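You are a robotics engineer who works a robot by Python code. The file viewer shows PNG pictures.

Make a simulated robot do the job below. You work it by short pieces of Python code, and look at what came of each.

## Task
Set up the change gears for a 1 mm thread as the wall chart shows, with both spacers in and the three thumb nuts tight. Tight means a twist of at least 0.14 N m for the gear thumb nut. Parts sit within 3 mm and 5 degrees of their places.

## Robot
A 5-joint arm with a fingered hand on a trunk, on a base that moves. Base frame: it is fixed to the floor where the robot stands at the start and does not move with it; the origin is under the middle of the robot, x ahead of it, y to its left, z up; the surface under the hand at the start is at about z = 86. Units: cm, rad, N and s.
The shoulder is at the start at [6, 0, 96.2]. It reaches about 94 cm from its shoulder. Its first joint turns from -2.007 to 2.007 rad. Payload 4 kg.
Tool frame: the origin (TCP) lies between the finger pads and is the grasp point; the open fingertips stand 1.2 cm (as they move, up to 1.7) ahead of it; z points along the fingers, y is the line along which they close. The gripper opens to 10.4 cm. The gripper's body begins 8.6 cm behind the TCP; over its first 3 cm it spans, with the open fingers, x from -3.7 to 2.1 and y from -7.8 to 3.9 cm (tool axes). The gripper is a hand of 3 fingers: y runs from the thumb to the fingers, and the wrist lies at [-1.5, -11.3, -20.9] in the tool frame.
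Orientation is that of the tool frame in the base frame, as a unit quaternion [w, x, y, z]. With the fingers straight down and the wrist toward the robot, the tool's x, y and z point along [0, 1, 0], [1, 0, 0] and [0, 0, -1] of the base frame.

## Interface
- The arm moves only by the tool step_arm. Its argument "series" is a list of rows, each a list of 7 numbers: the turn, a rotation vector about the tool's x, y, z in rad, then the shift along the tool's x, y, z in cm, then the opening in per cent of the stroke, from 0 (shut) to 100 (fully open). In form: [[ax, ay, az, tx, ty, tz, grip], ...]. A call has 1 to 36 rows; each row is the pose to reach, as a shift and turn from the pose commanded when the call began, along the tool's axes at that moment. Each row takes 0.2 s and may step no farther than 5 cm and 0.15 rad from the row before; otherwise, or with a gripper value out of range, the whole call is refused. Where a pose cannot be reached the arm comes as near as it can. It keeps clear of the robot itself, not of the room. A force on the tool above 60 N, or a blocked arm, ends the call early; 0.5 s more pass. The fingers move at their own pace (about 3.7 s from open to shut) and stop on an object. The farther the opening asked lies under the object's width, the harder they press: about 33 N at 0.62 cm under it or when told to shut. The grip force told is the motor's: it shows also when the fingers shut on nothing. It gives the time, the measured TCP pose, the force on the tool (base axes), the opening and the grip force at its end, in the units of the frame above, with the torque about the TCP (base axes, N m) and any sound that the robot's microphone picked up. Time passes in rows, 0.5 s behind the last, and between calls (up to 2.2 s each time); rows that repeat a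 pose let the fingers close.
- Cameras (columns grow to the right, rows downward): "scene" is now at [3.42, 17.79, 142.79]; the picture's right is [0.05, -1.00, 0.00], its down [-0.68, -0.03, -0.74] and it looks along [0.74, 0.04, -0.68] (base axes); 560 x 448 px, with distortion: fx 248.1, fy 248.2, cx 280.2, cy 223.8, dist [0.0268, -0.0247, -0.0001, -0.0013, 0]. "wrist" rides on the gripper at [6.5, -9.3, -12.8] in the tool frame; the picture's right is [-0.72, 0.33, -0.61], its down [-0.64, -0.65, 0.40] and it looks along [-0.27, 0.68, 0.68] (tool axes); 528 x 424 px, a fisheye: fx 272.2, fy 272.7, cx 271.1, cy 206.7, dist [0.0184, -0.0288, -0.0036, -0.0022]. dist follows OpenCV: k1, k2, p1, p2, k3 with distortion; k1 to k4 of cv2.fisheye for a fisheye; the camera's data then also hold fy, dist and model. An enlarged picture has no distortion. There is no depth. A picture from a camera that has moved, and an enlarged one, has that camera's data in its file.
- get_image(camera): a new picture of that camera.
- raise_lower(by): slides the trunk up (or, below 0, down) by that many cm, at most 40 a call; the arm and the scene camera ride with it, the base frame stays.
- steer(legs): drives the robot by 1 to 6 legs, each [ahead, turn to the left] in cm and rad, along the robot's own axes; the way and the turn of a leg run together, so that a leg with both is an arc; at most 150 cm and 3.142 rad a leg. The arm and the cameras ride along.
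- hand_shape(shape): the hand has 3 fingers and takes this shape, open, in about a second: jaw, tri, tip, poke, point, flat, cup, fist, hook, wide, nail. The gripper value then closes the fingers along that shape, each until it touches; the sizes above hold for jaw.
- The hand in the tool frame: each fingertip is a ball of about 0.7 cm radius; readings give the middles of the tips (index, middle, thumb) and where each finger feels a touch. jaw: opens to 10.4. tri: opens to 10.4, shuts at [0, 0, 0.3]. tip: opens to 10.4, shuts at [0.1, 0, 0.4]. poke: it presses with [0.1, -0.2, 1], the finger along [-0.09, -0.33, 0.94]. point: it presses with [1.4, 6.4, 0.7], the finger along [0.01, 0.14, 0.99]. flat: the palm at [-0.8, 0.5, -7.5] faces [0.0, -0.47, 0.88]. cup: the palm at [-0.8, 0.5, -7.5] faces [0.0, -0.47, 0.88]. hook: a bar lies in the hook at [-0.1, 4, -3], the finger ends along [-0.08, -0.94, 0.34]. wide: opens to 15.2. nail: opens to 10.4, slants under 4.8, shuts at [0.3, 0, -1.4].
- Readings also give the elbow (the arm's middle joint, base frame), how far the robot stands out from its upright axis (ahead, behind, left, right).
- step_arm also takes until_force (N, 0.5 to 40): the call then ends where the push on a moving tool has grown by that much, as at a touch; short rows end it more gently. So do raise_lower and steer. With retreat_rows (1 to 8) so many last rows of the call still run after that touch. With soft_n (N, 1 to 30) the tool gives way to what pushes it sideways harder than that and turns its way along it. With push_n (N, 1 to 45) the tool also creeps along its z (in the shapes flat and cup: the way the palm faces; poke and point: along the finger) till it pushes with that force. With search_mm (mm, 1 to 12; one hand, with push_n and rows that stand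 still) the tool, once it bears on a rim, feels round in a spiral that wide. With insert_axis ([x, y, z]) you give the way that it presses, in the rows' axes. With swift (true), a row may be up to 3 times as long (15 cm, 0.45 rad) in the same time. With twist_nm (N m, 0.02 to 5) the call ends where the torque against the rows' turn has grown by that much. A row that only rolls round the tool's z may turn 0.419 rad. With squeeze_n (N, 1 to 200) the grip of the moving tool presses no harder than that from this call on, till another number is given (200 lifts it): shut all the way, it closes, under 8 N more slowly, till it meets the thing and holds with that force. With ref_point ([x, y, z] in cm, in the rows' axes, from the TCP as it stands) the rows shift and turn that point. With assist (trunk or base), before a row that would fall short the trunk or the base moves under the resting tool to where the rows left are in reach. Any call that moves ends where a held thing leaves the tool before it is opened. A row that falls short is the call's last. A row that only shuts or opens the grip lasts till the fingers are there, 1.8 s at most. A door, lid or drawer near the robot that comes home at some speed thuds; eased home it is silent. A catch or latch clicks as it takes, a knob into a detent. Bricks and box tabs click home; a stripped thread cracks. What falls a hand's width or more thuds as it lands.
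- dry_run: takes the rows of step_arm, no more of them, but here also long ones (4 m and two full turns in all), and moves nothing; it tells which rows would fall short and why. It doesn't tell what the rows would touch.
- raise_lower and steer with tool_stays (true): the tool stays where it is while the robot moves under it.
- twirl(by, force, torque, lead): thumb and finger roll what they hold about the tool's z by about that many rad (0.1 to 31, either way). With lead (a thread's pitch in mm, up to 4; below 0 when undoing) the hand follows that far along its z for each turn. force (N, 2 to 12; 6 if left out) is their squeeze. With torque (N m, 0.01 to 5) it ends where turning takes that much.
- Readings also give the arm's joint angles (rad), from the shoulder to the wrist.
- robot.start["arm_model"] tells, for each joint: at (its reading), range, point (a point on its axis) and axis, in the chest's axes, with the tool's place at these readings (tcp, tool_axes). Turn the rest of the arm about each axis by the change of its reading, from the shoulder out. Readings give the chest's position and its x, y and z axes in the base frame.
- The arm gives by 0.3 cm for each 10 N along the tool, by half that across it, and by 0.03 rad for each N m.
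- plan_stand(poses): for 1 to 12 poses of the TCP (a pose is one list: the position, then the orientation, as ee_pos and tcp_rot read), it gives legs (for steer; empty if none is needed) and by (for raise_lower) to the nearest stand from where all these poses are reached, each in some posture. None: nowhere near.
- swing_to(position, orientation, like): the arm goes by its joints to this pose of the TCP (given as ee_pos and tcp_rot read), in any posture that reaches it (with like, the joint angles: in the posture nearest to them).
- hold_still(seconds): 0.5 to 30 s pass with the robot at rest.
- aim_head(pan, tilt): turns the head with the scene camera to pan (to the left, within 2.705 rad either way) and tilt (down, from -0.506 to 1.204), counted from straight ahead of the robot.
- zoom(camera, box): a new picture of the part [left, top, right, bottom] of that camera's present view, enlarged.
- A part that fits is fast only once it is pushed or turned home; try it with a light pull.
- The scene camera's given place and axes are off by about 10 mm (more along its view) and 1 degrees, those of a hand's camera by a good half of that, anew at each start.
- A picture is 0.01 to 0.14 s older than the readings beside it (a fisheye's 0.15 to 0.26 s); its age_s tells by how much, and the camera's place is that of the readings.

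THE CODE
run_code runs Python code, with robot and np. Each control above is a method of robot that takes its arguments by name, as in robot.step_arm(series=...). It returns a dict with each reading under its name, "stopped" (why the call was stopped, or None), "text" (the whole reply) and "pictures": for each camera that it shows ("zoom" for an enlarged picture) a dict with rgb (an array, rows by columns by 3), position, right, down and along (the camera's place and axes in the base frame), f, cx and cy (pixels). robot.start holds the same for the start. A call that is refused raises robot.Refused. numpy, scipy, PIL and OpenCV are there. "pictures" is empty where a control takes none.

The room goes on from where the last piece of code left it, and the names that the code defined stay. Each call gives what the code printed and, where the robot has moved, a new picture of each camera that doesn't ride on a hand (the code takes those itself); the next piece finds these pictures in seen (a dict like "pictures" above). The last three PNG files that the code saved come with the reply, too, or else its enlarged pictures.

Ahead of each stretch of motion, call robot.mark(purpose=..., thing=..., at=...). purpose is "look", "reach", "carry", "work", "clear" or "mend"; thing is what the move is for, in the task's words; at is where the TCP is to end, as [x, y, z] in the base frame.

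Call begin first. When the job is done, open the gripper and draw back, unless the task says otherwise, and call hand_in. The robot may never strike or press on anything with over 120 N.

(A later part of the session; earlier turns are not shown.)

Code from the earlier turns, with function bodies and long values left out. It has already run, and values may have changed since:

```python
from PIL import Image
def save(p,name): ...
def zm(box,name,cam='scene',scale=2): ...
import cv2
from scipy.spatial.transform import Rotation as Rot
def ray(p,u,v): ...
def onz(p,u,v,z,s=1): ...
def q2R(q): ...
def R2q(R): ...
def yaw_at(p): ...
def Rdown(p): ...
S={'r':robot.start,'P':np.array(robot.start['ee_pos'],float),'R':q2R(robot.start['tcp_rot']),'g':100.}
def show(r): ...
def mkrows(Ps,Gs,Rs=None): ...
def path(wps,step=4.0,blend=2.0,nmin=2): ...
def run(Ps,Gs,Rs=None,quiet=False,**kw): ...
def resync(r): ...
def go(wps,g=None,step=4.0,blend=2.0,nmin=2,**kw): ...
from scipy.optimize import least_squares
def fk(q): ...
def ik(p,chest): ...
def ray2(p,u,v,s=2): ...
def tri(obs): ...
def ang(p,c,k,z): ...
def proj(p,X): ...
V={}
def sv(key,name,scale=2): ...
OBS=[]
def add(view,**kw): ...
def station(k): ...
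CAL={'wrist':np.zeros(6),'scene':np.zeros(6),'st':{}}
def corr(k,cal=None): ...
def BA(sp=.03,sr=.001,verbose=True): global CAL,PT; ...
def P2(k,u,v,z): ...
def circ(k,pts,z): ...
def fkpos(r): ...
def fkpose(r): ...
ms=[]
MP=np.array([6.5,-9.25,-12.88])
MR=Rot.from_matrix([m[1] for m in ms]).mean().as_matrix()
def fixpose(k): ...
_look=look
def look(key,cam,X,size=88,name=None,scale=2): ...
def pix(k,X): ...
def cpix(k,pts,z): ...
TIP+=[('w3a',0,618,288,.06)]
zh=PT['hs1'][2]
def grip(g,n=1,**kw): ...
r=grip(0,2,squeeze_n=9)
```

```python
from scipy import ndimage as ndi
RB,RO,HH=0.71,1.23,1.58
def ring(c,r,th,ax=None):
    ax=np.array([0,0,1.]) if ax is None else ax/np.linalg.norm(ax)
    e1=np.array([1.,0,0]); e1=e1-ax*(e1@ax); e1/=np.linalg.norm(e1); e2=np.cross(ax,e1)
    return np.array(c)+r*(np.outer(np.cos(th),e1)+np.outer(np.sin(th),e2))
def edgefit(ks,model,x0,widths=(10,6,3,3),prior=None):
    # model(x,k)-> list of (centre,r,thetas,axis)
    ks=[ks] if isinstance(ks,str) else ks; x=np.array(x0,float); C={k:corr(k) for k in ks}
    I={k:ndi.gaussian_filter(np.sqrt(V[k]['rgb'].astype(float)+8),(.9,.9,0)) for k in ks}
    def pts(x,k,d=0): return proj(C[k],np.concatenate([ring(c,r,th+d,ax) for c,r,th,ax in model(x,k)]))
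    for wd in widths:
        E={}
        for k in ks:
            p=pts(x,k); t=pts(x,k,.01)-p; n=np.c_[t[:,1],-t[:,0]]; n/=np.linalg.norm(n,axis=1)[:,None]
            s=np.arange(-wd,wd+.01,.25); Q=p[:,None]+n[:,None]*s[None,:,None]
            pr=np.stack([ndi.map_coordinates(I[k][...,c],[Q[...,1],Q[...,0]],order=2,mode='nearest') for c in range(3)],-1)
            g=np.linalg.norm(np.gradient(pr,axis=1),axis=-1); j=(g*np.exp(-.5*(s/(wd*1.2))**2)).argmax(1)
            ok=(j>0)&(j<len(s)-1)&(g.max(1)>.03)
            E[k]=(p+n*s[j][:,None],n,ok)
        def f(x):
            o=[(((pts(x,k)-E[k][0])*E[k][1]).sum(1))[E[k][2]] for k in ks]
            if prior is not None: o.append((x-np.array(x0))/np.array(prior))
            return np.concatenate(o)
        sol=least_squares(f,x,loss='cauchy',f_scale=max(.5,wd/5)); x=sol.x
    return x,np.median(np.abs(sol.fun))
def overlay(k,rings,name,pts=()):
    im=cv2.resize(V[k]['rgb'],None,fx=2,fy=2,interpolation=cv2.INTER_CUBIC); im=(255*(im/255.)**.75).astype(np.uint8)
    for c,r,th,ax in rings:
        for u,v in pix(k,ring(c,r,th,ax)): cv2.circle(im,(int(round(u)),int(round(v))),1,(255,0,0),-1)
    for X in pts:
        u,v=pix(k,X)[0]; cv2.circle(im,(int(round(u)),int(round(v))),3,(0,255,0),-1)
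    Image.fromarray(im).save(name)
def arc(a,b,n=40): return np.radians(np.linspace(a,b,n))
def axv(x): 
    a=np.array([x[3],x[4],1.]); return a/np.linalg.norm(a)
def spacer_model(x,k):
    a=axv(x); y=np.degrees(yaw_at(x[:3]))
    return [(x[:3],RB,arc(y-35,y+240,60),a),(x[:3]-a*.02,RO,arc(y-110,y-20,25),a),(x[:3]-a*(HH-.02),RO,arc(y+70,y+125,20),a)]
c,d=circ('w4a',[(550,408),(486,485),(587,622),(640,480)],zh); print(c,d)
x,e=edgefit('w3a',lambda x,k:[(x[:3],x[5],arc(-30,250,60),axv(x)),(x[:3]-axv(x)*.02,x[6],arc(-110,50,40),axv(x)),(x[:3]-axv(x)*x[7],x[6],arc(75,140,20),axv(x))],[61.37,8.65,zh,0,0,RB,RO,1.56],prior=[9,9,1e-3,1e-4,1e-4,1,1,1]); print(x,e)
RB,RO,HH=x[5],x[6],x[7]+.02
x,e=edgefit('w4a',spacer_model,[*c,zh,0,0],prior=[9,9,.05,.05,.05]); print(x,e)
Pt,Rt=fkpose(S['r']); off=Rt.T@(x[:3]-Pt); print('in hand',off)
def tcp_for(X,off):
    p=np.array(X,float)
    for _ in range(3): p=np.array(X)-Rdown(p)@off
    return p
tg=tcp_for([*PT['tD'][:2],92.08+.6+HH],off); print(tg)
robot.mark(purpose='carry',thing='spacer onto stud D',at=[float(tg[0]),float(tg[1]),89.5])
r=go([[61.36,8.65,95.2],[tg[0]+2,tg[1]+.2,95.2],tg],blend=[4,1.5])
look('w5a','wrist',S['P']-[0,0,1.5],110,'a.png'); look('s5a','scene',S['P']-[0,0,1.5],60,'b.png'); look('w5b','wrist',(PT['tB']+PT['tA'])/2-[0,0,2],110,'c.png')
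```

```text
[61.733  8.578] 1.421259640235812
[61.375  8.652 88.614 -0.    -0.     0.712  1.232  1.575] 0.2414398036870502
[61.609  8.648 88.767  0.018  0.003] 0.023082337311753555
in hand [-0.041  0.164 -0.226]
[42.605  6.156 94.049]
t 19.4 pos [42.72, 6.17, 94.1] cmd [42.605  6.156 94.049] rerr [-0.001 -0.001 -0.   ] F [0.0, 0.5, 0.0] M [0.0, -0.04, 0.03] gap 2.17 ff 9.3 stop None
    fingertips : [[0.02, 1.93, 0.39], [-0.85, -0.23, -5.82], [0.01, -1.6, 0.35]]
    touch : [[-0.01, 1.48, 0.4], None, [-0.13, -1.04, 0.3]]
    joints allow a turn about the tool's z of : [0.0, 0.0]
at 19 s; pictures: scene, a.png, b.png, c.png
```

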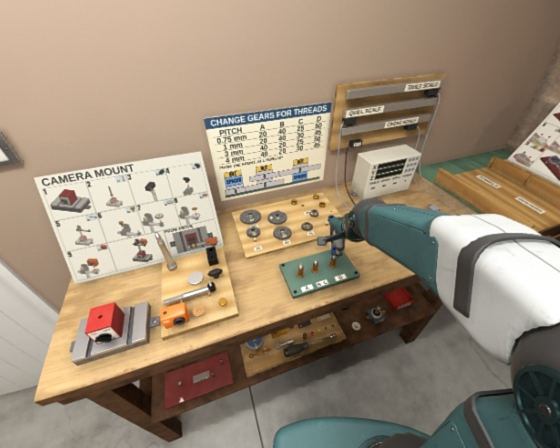

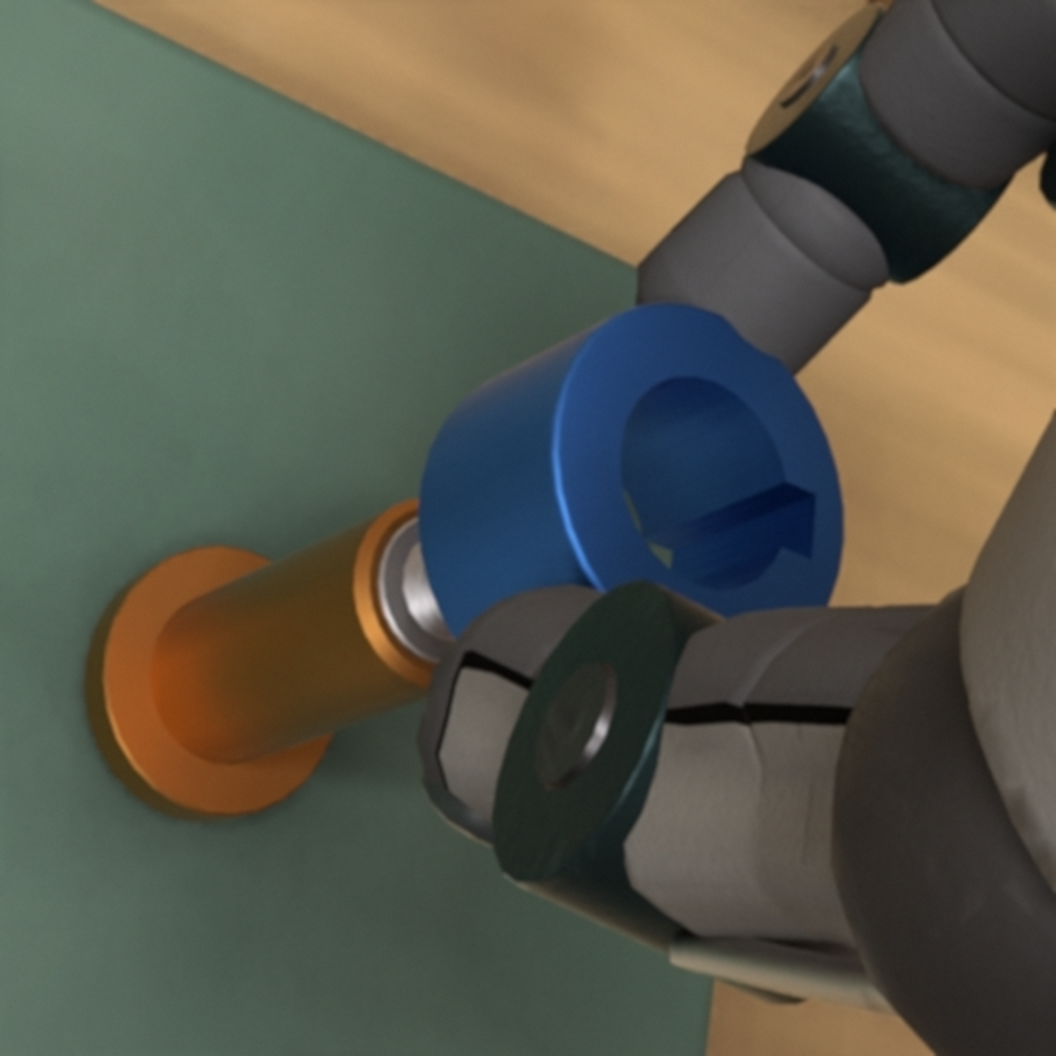

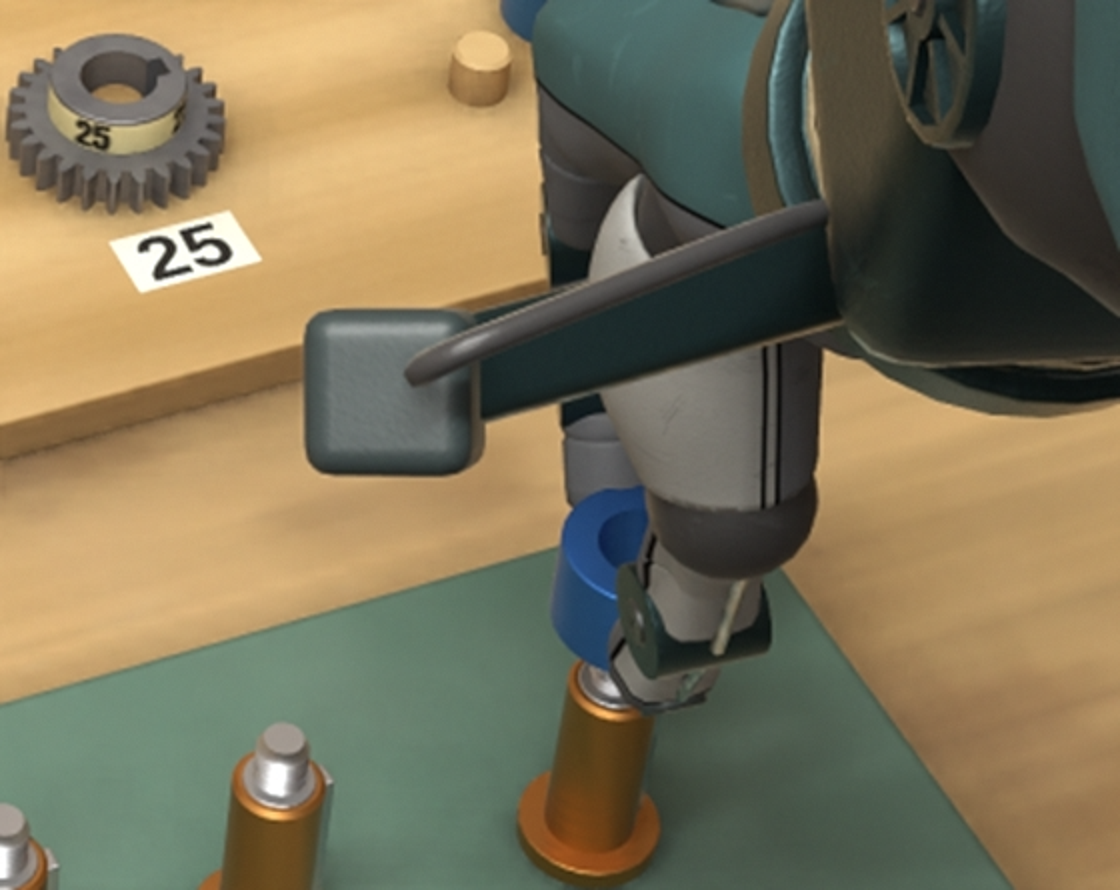

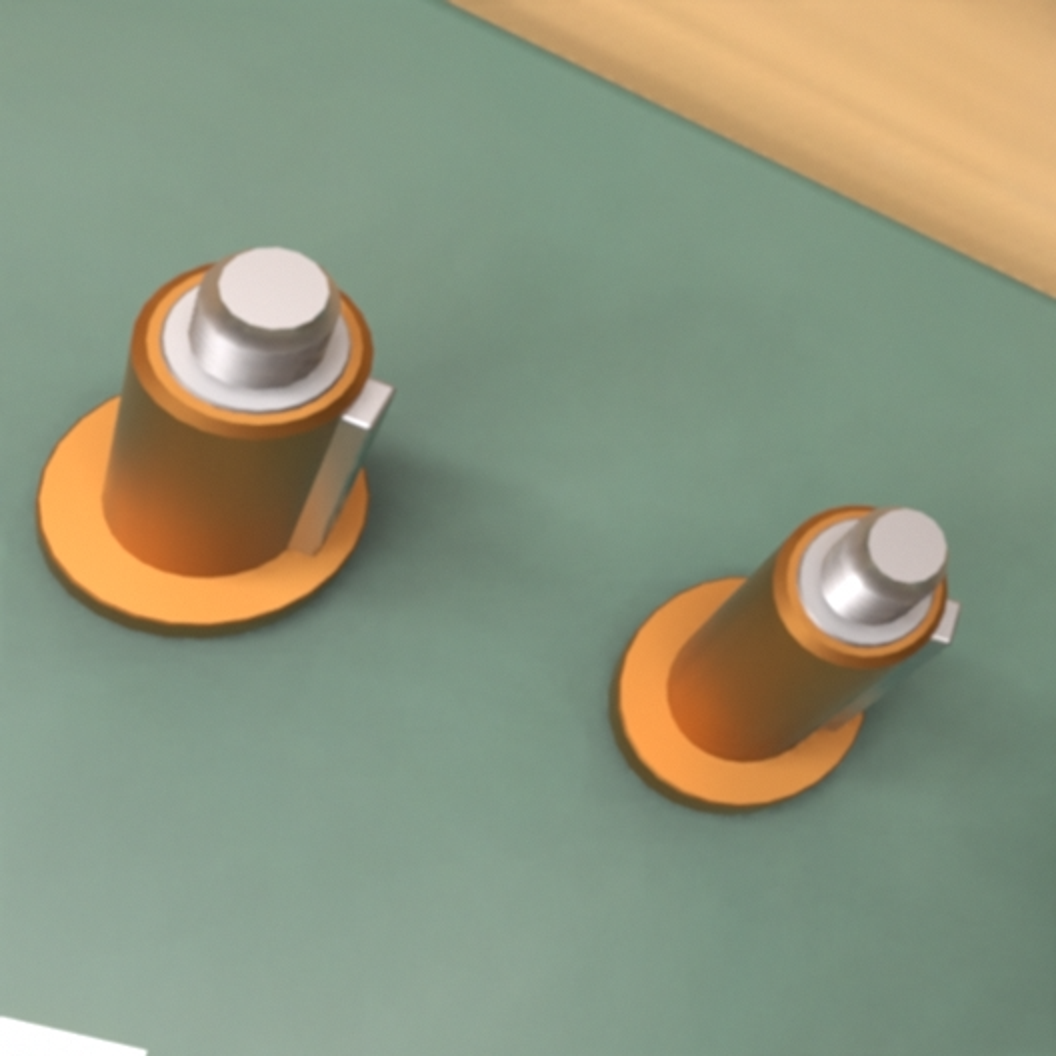

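```python
import inspect
def edgefit(ks,model,x0,widths=(10,6,3,3),prior=None):
    ks=[ks] if isinstance(ks,str) else ks; x=np.array(x0,float); C={k:corr(k) for k in ks}
    I={k:ndi.gaussian_filter(np.sqrt(V[k]['rgb'].astype(float)+8),(.9,.9,0)) for k in ks}
    def pts(x,k,d=0): return proj(C[k],np.concatenate([ring(c,r,th+d,ax) for c,r,th,ax in model(x,k)]))
    for wd in widths:
        E={}
        for k in ks:
            p=pts(x,k); t=pts(x,k,.01)-p; n=np.c_[t[:,1],-t[:,0]]; n/=np.linalg.norm(n,axis=1)[:,None]
            s=np.arange(-wd,wd+.01,.25); Q=p[:,None]+n[:,None]*s[None,:,None]
            pr=np.stack([ndi.map_coordinates(I[k][...,c],[Q[...,1],Q[...,0]],order=3,mode='nearest') for c in range(3)],-1)
            g=np.linalg.norm(np.gradient(pr,axis=1),axis=-1); j=(g*np.exp(-.5*(s/(wd*1.5))**2)).argmax(1)
            ok=(j>0)&(j<len(s)-1)&(g.max(1)>.012)
            E[k]=(p+n*s[j][:,None],n,ok)
        def f(x):
            o=[(((pts(x,k)-E[k][0])*E[k][1]).sum(1))[E[k][2]] for k in ks]
            if prior is not None: o.append((x-np.array(x0))/np.array(prior))
            return np.concatenate(o)
        nE=sum(E[k][2].sum() for k in ks); sc=max(.6,wd/4)
        def fr(x):
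            e=f(x); e[:nE]=np.sign(e[:nE])*sc*np.sqrt(np.log1p((e[:nE]/sc)**2)); return e
        sol=least_squares(fr,x); x=sol.x
    e=f(x)[:nE]
    return x,(round(float(np.median(np.abs(e))),2),int((np.abs(e)<1).sum()),sum(len(E[k][2]) for k in ks))
def stud_full(x,k):
    c=lambda z:[x[0],x[1],z]
    a=np.degrees(np.arctan2(*(corr(k)['position'][:2]-x[:2])[::-1]))
    return [(c(x[2]),x[5],arc(0,350,30),None),(c(x[3]),x[6],arc(a-100,a+100,30),None),(c(x[4]),x[7],arc(a-100,a+100,40),None),(c(x[4]),x[8],arc(a-60,a+50,20),None)]
for n,ks in (('tA',['w5b']),('tB',['w5b']),('tA',['w1a']),('tB',['w1f']),('tA',['w5b','w1a']),('tB',['w5b','w1f'])):
    x,e=edgefit(ks,stud_full,[*PT[n][:2],92.08,91.25,88.03,.31,.54,1.1,.69],widths=(16,10,6,3,3),prior=[9,9,.001 if len(ks)==1 else 1,1,1,.1,.1,.1,.1]); print(n,ks,x,e)
overlay('w5b',stud_full(x,'w5b'),'a.png')
Pt,Rt=fkpose(S['r'])
x,e=edgefit('w5a',spacer_model,[*(Pt+Rt@off),0,0],prior=[9,9,.3,.1,.1]); print(x,e,Rt.T@(x[:3]-Pt))
overlay('w5a',spacer_model(x,'w5a')+stud_full(np.array([*PT['tD'][:2],92.08,91.25,88.03,.31,.54,1.1,.69]),'w5a'),'b.png')
look('w5c','wrist',(PT['pB2']+PT['pD1'])/2+[.5,0,0],130,'c.png')
```

```text
tA ['w5b'] [38.736 15.581 92.08  91.423 87.791  0.308  0.644  1.096  0.699] (0.24, 104, 120)
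tB ['w5b'] [40.534 11.387 92.08  91.364 87.785  0.308  0.652  1.096  0.695] (0.24, 105, 120)
tA ['w1a'] [38.797 15.392 92.08  91.555 87.838  0.308  0.638  1.084  0.69 ] (0.21, 106, 120)
tB ['w1f'] [40.574 11.233 92.08  91.111 87.827  0.305  0.532  1.083  0.687] (0.26, 113, 120)
tA ['w5b', 'w1a'] [38.534 15.341 92.904 91.926 88.55   0.296  0.59   0.988  0.61 ] (0.42, 147, 240)
tB ['w5b', 'w1f'] [40.441 11.276 92.407 91.486 88.208  0.3    0.525  1.063  0.672] (0.41, 142, 240)
[42.817  6.129 94.264  0.007 -0.002] (0.21, 96, 105) [-0.036  0.158 -0.218]
at 19 s; pictures: a.png, b.png, c.png
```

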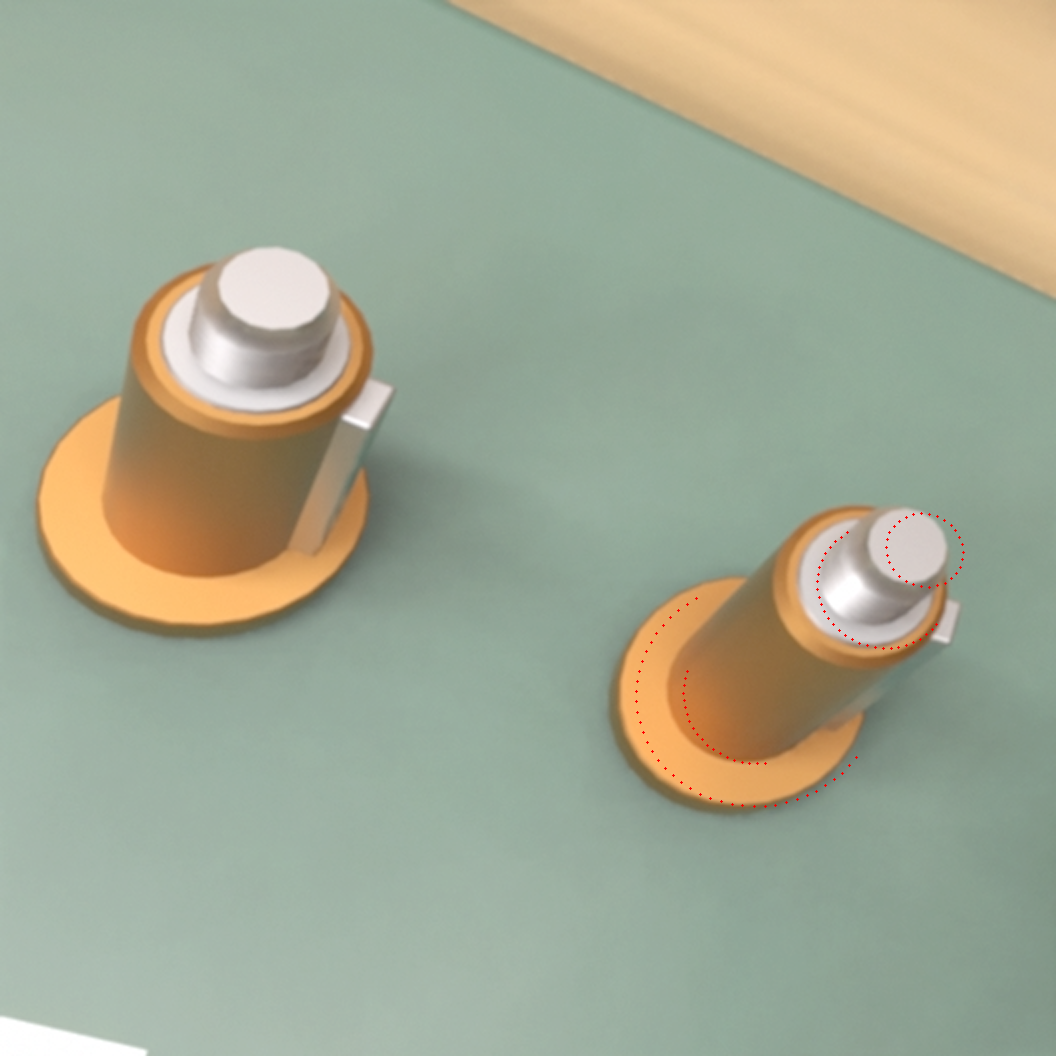

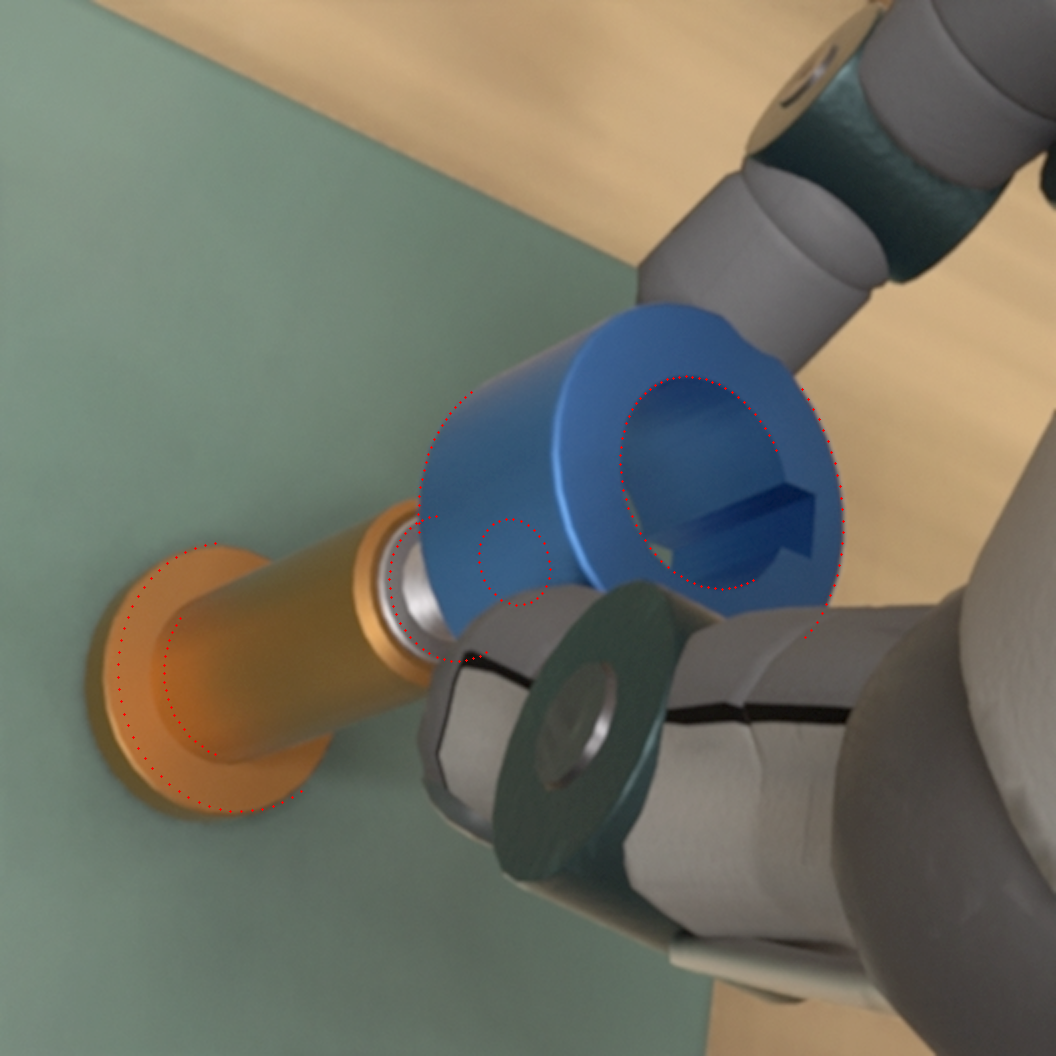

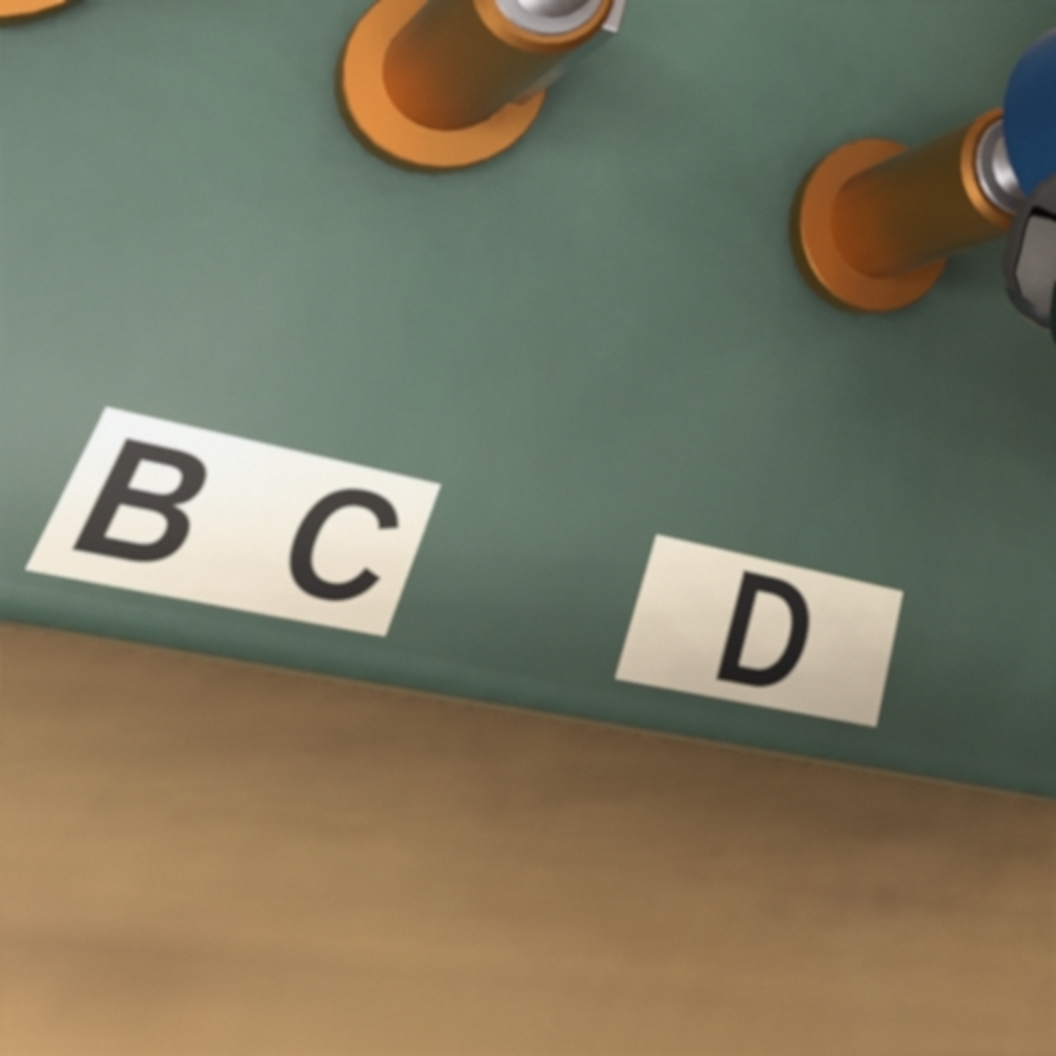

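```python
add('w5c',pB1=(106,405),pB2=(441,484),pB3=(385,637),pB4=(24,570),pD1=(657,533),pD2=(904,591),pD3=(877,727),pD4=(614,679))
OBS[:]=[o for o in OBS if o[1][0] not in 'tc']
def viewaz(k,c): return np.degrees(np.arctan2(*(corr(k)['position'][:2]-np.array(c)[:2])[::-1]))
def fitc(k,uv,z,radii,spans):
    c=P2(k,*uv,z); a=viewaz(k,c)
    x,e=edgefit(k,lambda x,k:[([x[0],x[1],z],r*x[2],arc(a-s,a+s,40),None) for r,s in zip(radii,spans)],[c[0],c[1],1],widths=(4,3,2,2),prior=[1,1,.02])
    print(k,x,e); return tuple(pix(k,[x[0],x[1],z])[0])
for k,n,uv in [('w1a','A',(652,113)),('w1f','B',(641,484)),('w5b','A',(274,289)),('w5b','B',(907,546)),('sA','A',(278,384)),('sA','B',(477,326)),('sA','D',(716,257))]:
    add(k,**{'t'+n:fitc(k,uv,92.08,[.308],[175])})
for k,n,uv in [('w1a','A',(572,208)),('w1f','B',(406,610)),('w1b','D',(626,106)),('w5b','A',(204,501)),('w5b','B',(741,690)),('w5a','D',(222,680)),('sA','A',(271,507)),('sA','B',(461,452)),('sA','D',(692,384))]:
    add(k,**{'c'+n:fitc(k,uv,87.8,[1.096,.695],[125,70])})
TIP[:]=[t for t in TIP if t[1]==0 or t[0] in('w1b','s2a')]
def BA(sp=.08,sr=.002,sf=.004,verbose=True):
    global PT,CAL
    names=sorted({o[1] for o in OBS}); groups=sorted({n[0] for n in names}); sts=sorted({station(o[0]) for o in OBS+TIP}-{'s'})
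    views=sorted({o[0] for o in OBS+TIP}); z0={'p':87.5,'t':92,'c':87.8,'b':87.6,'l':87,'h':88.6,'n':88.2}
    x0=[np.zeros(14+6*len(sts)),[z0.get(g,88) for g in groups]]
    for n in names:
        o=[o for o in OBS if o[1]==n][0]; x0.append(P2(o[0],o[2],o[3],z0.get(n[0],88))[:2])
    x0=np.concatenate(x0); a=14+6*len(sts); b=a+len(groups); x0[:6]=CAL['wrist']; x0[6:12]=CAL['scene']
    def unpack(x):
        cal={'wrist':x[:6],'scene':x[6:12],'f':{'wrist':x[12],'scene':x[13]},'st':{s:x[14+6*i:20+6*i] for i,s in enumerate(sts)}}
        return cal,{n:np.r_[x[b+2*i:b+2*i+2],x[a+groups.index(n[0])]] for i,n in enumerate(names)}
    def f(x,det=False):
        cal,P=unpack(x); C={k:corr(k,cal) for k in views}; res=[]; D=[]
        for k in views:
            oo=[o for o in OBS if o[0]==k]
            if not oo: continue
            e=(proj(C[k],[P[o[1]] for o in oo])+.5)*2-.5-np.array([o[2:] for o in oo]); res.append(e.ravel()/1.)
            D+= [(k,o[1],ee) for o,ee in zip(oo,e)]
        T=[]; c0=dict(cal,st={})
        for k,i,u,v,sg in TIP:
            r=V[k]['r']; X=np.array(r['ee_pos'])+q2R(r['tcp_rot'])@np.array(r['fingertips'][i]); o,d=ray2(corr(k,c0),u,v)
            e=(X-o)-d*np.dot(X-o,d); res.append(e/(sg*(1.4 if k[0]=='s' else 1))); T.append((k,i,e))
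        res+= [x[:3]/.4,x[3:6]/.008,x[6:9]/1.,x[9:12]/.015,x[12:14]/sf]+[np.r_[s[:3]/sp,s[3:]/sr] for s in cal['st'].values()]+[(P['t'+n]-P['c'+n])[:2]/.003 for n in 'ABD']
        return (D,T) if det else np.concatenate(res)
    s=least_squares(f,x0,x_scale='jac',loss='soft_l1',f_scale=2.5); CAL,PT=unpack(s.x); D,T=f(s.x,True)
    sd=np.sqrt(np.diag(np.linalg.inv(s.jac.T@s.jac)))
    if verbose:
        print('cost',s.cost,'rms',np.sqrt(np.mean([d[2]**2 for d in D])),'bad',[(d[0],d[1],d[2].round(0).tolist()) for d in D if np.abs(d[2]).max()>2.5]); print('tips',T)
        print('wrist',CAL['wrist'],sd[:6]); print('scene',CAL['scene'],sd[6:12]); print(CAL['f'],sd[12:14]); print(CAL['st']); print(dict(zip(groups,s.x[a:b].round(2))),sd[a:b])
        for n in names:
            if n[0] in 'thn': print(n,PT[n])
_corr=corr
def corr(k,cal=None):
    cal=CAL if cal is None else cal
    c=_corr(k,cal); c['f']=c['f']*(1+cal.get('f',{}).get(V[k]['cam'],0)); return c
BA()
print(np.linalg.norm(PT['tA']-PT['tB']),np.linalg.norm(PT['tD']-PT['tB']),np.linalg.norm(PT['l251']-PT['l252']),np.linalg.norm(PT['pB1']-PT['pB2']))
zh=PT['hs1'][2]
for k in ('w3a','w2a'):
    x,e=edgefit(k,lambda x,k:[(x[:3],x[5],arc(-30,250,60),axv(x)),(x[:3]-axv(x)*.02,x[6],arc(-110,50,40),axv(x)),(x[:3]-axv(x)*x[7],x[6],arc(75,140,20),axv(x))],[*PT['hs1'],0,0,RB,RO,1.56],prior=[9,9,1e-3,1e-4,1e-4,1,1,1]); print(x,e)
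```

```text
w1a [38.796 15.401  0.999] (0.01, 40, 40)
w1f [40.574 11.236  0.991] (0.02, 40, 40)
w5b [38.734 15.584  0.998] (0.03, 40, 40)
w5b [40.534 11.389  1.001] (0.01, 40, 40)
sA [38.882 15.367  0.99 ] (0.2, 40, 40)
sA [40.651 11.231  0.985] (0.15, 39, 40)
sA [42.868  6.068  0.99 ] (0.06, 37, 40)
w1a [38.808 15.392  0.993] (0.01, 79, 80)
w1f [40.584 11.222  0.994] (0.25, 80, 80)
w1b [42.816  6.03   1.004] (0.24, 80, 80)
w5b [38.733 15.576  1.   ] (0.23, 76, 80)
w5b [40.53  11.384  1.003] (0.23, 80, 80)
w5a [42.787  6.139  1.013] (0.24, 80, 80)
sA [38.955 15.36   0.994] (0.02, 66, 80)
sA [40.719 11.221  0.998] (0.24, 80, 80)
sA [42.934  6.05   0.998] (0.22, 80, 80)
cost 72.52333446625457 rms 0.6717611533358857 bad [('s2b', 'l454', [3.0, 1.0])]
tips [('w1c', 0, array([-0.008,  0.005, -0.01 ])), ('w1b', 2, array([ 0.007, -0.009,  0.007])), ('s2a', 0, array([-0.018, -0.069, -0.008])), ('s2a', 2, array([ 0.04 , -0.057,  0.05 ])), ('w2a', 0, array([-0.005,  0.006, -0.008])), ('w2b', 0, array([0.012, 0.01 , 0.007])), ('s3a', 0, array([-0.031, -0.037, -0.034])), ('w3a', 0, array([0.013, 0.014, 0.006]))]
wrist [-0.127 -0.104  0.752  0.002 -0.001 -0.016] [0.042 0.059 0.248 0.003 0.002 0.003]
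scene [ 0.253 -1.627 -1.147  0.018 -0.02   0.004] [0.216 0.141 0.443 0.002 0.003 0.003]
{'wrist': np.float64(0.0002787632010511102), 'scene': np.float64(-0.0018543302483638546)} [0.002 0.004]
{'w1': array([-0.042,  0.082,  0.031,  0.   , -0.   ,  0.   ]), 'w2': array([ 0.017, -0.028, -0.086, -0.001,  0.002, -0.   ]), 'w3': array([-0.034, -0.053,  0.095, -0.001, -0.001,  0.001]), 'w5': array([ 0.048, -0.056, -0.054, -0.   , -0.   , -0.   ])}
{'b': np.float64(87.88), 'c': np.float64(88.14), 'h': np.float64(88.65), 'l': np.float64(87.08), 'n': np.float64(88.22), 'p': np.float64(87.79), 't': np.float64(92.34)} [0.202 0.197 0.19  0.192 0.201 0.196 0.19 ]
h20 [66.262 10.516 88.652]
h25 [59.148 13.249 88.652]
h30 [55.569 31.343 88.652]
h40 [55.661 21.54  88.652]
h45 [63.523 23.807 88.652]
h50 [63.61  33.51  88.652]
hs1 [61.286  8.644 88.652]
hs2 [63.257  4.612 88.652]
nn1 [72.689 17.994 88.22 ]
nn2 [76.656  9.392 88.22 ]
nn3 [71.558  7.267 88.22 ]
tA [38.686 15.506 92.339]
tB [40.418 11.378 92.339]
tD [42.593  6.223 92.339]
4.476386356490431 5.594989435119368 2.405914702591755 3.1900706084316273
[61.29   8.647 88.652  0.    -0.     0.711  1.232  1.577] (0.25, 119, 120)
[61.3    8.638 88.652  0.    -0.     0.712  1.228  1.606] (0.03, 120, 120)
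at 19 s; pictures: none, as the robot has not moved
```

```python
ZT,ZC=PT['tA'][2],PT['cA'][2]; HH=1.595
x,e=edgefit('w5b',stud_full,[*PT['tB'],ZT-.95,ZC,.30,.53,1.08,.685],widths=(3,3,2),prior=[9,9,.001,1,1,.1,.1,.1,.1]); print(x,e); STUD=x.copy()
def keyang(k,uv1,uv2,c,z):
    a,b=P2(k,*uv1,z),P2(k,*uv2,z); m=((a+b)/2-np.array(c)[:3])[:2]; d=(a-b)
    return round(float(np.degrees(np.arctan2(m[1],m[0]))),1),round(float(np.linalg.norm(m)),3),round(float(np.linalg.norm(d)),3)
for dz in (1.1,1.2,1.3): print(dz,keyang('w5b',(396,388),(371,428),PT['tA'],ZT-dz),keyang('w5b',(961,604),(949,643),PT['tB'],ZT-dz),keyang('w1f',(704,533),(686,589),PT['tB'],ZT-dz))
p=P2('w5b',315,556,ZC)-PT['tA']; print('base corner',np.degrees(np.arctan2(p[1],p[0])),np.linalg.norm(p[:2]))
x,e=edgefit('w5a',spacer_model,[*(Pt+Rt@off),0,0],prior=[9,9,.3,.1,.1]); print(x,e,'rel stud',x[:3]-PT['tD'],'bottom',x[:3]-axv(x)*HH-PT['tD'])
print('keyway',keyang('w5a',(816,495),(811,558),x,x[2]))
print('keyway on tray',keyang('w3a',(644,560),(639,624),PT['hs1'],zh))
overlay('s5a',[(x[:3],RO,arc(0,360,60),axv(x)),(x[:3],RB,arc(0,360,40),axv(x)),(x[:3]-axv(x)*HH,RO,arc(0,360,60),axv(x)),(PT['cD'],STUD[7],arc(0,360,60),None)],'a.png')
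```

```text
[40.421 11.381 92.339 91.406 88.127  0.302  0.528  1.075  0.682] (0.18, 115, 120)
1.1 (-70.0, 0.873, 0.355) (-65.9, 0.829, 0.36) (-64.8, 0.816, 0.364)
1.2 (-67.3, 0.868, 0.357) (-63.1, 0.857, 0.362) (-62.9, 0.848, 0.366)
1.3 (-64.5, 0.865, 0.36) (-60.4, 0.886, 0.364) (-61.0, 0.881, 0.368)
base corner -78.02900865400466 0.8900934857074678
[42.814  6.097 94.231  0.006 -0.003] (0.21, 97, 105) rel stud [ 0.221 -0.127  1.892] bottom [ 0.212 -0.121  0.297]
keyway (-66.1, 0.947, 0.454)
keyway on tray (-65.0, 0.951, 0.45)
at 19 s; pictures: a.png
```

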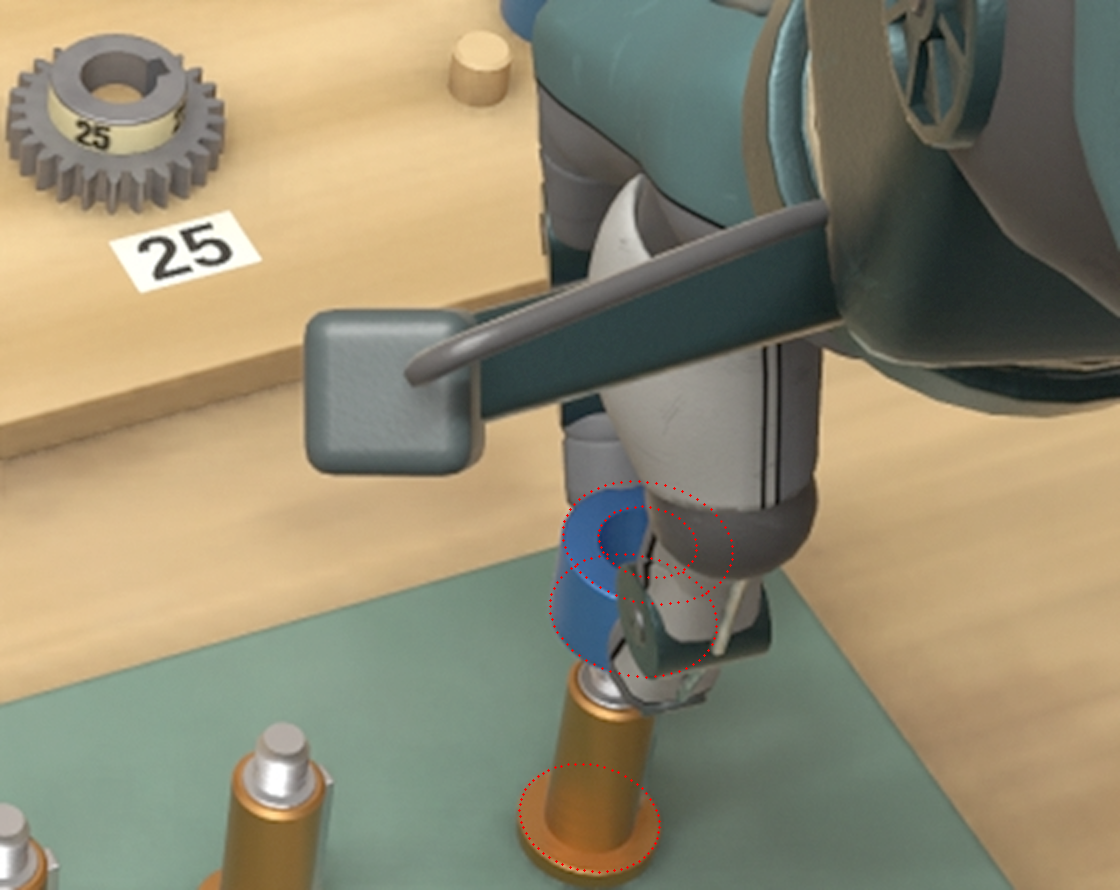

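```python
for n,uv in (('A',(318,416)),('B',(512,356)),('D',(747,287))):
    p=P2('sA',*uv,ZT-1.2)-PT['t'+n]; print(n,np.degrees(np.arctan2(p[1],p[0])),np.linalg.norm(p[:2]))
def stud_low(x,k):
    a=viewaz(k,x); c=[x[0],x[1],x[2]]
    return [(c,STUD[7],arc(a-110,a+110,50),None),(c,STUD[8],arc(a-70,a+70,20),None)]
def stud_all(x,k):
    a=viewaz(k,x)
    return stud_low(x,k)+[([x[0],x[1],x[2]+STUD[3]-STUD[4]],STUD[6],arc(a-60,a+60,25),None)]
print(edgefit('w5a',stud_all,PT['cD'],widths=(4,3,2)),edgefit('w5a',stud_low,PT['cD'],widths=(4,3,2)),PT['cD'])
p=S['P']+[-.21,.12,0]
r=go([p-[0,0,.25],p-[0,0,1.05]],step=.6,blend=.1)
look('w6a','wrist',S['P']-[0,0,1.5],110,'a.png'); look('w6b','wrist',(PT['tB']+PT['tA'])/2-[0,0,2],110); look('w6c','wrist',(PT['pB2']+PT['pD1'])/2+[.5,0,0],130)
def locate(st,views,feats):
    # fit the station's hidden shift from fixed circles; feats: view-> function giving rings
    CAL['st'].pop(st,None)
    def model(x,k): return [(np.array(c)-x[:3],r,th,ax) for c,r,th,ax in feats[k]]
    x,e=edgefit(views,model,[0,0,0],widths=(14,10,6,3,2),prior=[.2,.2,.2]); CAL['st'][st]=np.r_[x,0,0,0]; print('station',st,x,e)
def sring(n,k): return stud_full(np.r_[PT['t'+n][:2],STUD[2:]],k)
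locate('w6',['w6a','w6b'],{'w6a':stud_low(np.r_[PT['tD'][:2],STUD[4]],'w6a'),'w6b':sring('A','w6b')+sring('B','w6b')})
Pt,Rt=fkpose(S['r']); print(Pt)
x,e=edgefit('w6a',spacer_model,[*(Pt+Rt@off),0,0],prior=[9,9,.3,.1,.1]); print(x,e,'rel stud',x[:3]-PT['tD'],'bottom',x[:3]-axv(x)*HH-PT['tD'])
overlay('w6a',spacer_model(x,'w6a')+stud_low(np.r_[PT['tD'][:2],STUD[4]],'w6a'),'a.png')
```

```text
A -82.2834611793206 0.8827943472680774
B -77.37967963903915 0.8633851239291506
D -78.05699949232323 0.8390733975468159
(array([42.604,  6.221, 88.072]), (0.25, 83, 95)) (array([42.478,  6.292, 88.36 ]), (0.25, 68, 70)) [42.593  6.223 88.137]
t 20.4 pos [42.47, 6.18, 93.04] cmd [42.395  6.276 92.999] rerr [0.001 0.001 0.   ] F [-0.3, 0.1, 0.8] M [0.02, 0.02, -0.02] gap 2.17 ff 8.9 stop None
    fingertips : [[0.02, 1.93, 0.39], [-0.85, -0.23, -5.82], [0.01, -1.6, 0.35]]
    touch : [[-0.09, 1.37, 0.41], None, [-0.09, -1.07, 0.29]]
    joints allow a turn about the tool's z of : [0.0, 0.0]
station w6 [ 0.016 -0.079  0.036] (0.25, 291, 310)
[42.452  6.269 92.999]
[42.562  6.206 93.288  0.009 -0.002] (0.23, 100, 105) rel stud [-0.031 -0.017  0.95 ] bottom [-0.045 -0.013 -0.645]
at 20 s; pictures: scene, a.png
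```

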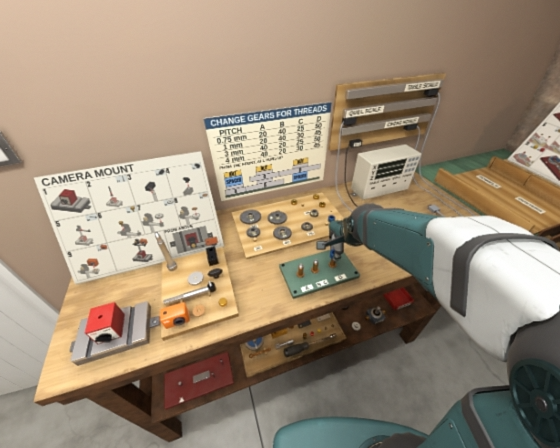

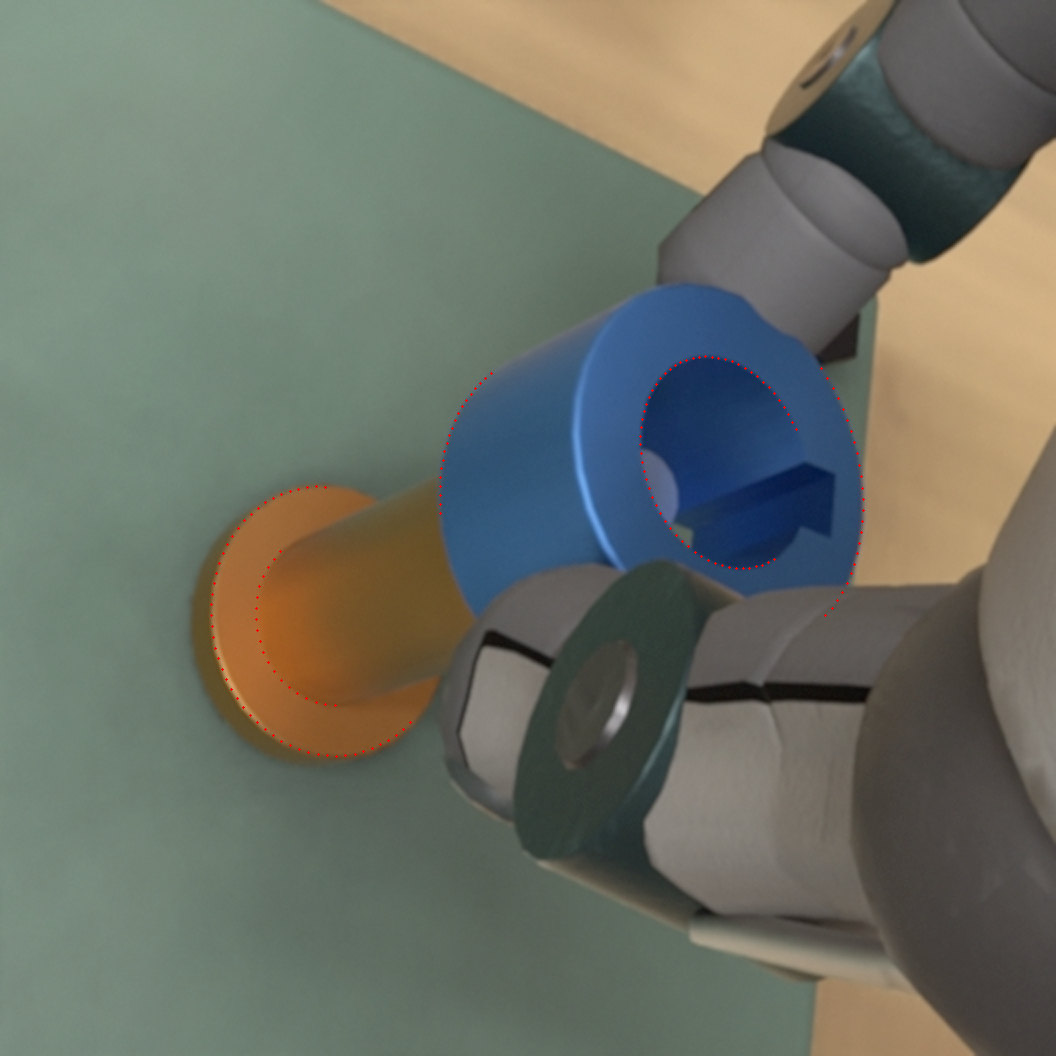

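```python
def descend(dxy,dz,slow=.9,f=3.5,s1=.15,s2=.4,**kw):
    d=list(np.arange(s1,min(slow,dz)+1e-6,s1)) or [0.]
    while d[-1]<dz-1e-6:
        rem=dz-d[-1]; d.append(d[-1]+min(rem,s2 if rem>.7 else .2))
    p0=S['P'].copy(); Ps=[p0+np.r_[np.array(dxy)*min(1,(i+1)/1.),-v] for i,v in enumerate(d)]
    r=run(Ps,[S['g']]*len(Ps),until_force=f,**kw); print('fk',fkpose(r)[0]); return r
r=descend([.035,.015],3.62)
look('w7a','wrist',S['P']-[0,0,.5],110,'a.png'); look('w7b','wrist',(PT['tB']+PT['tA'])/2-[0,0,2],130,'b.png')
```

```text
t 23.5 pos [42.53, 6.17, 89.51] cmd [42.43   6.291 89.379] rerr [-0.001  0.001 -0.002] F [0.0, -0.6, 0.6] M [0.02, 0.03, -0.02] gap 2.19 ff 9.1 stop None
    fingertips : [[0.02, 1.93, 0.39], [-0.85, -0.23, -5.82], [0.01, -1.6, 0.35]]
    touch : [[-0.01, 1.52, 0.38], None, [-0.06, -1.04, 0.29]]
    joints allow a turn about the tool's z of : [0.0, 0.0]
fk [42.544  6.28  89.495]
at 24 s; pictures: scene, a.png, b.png
```

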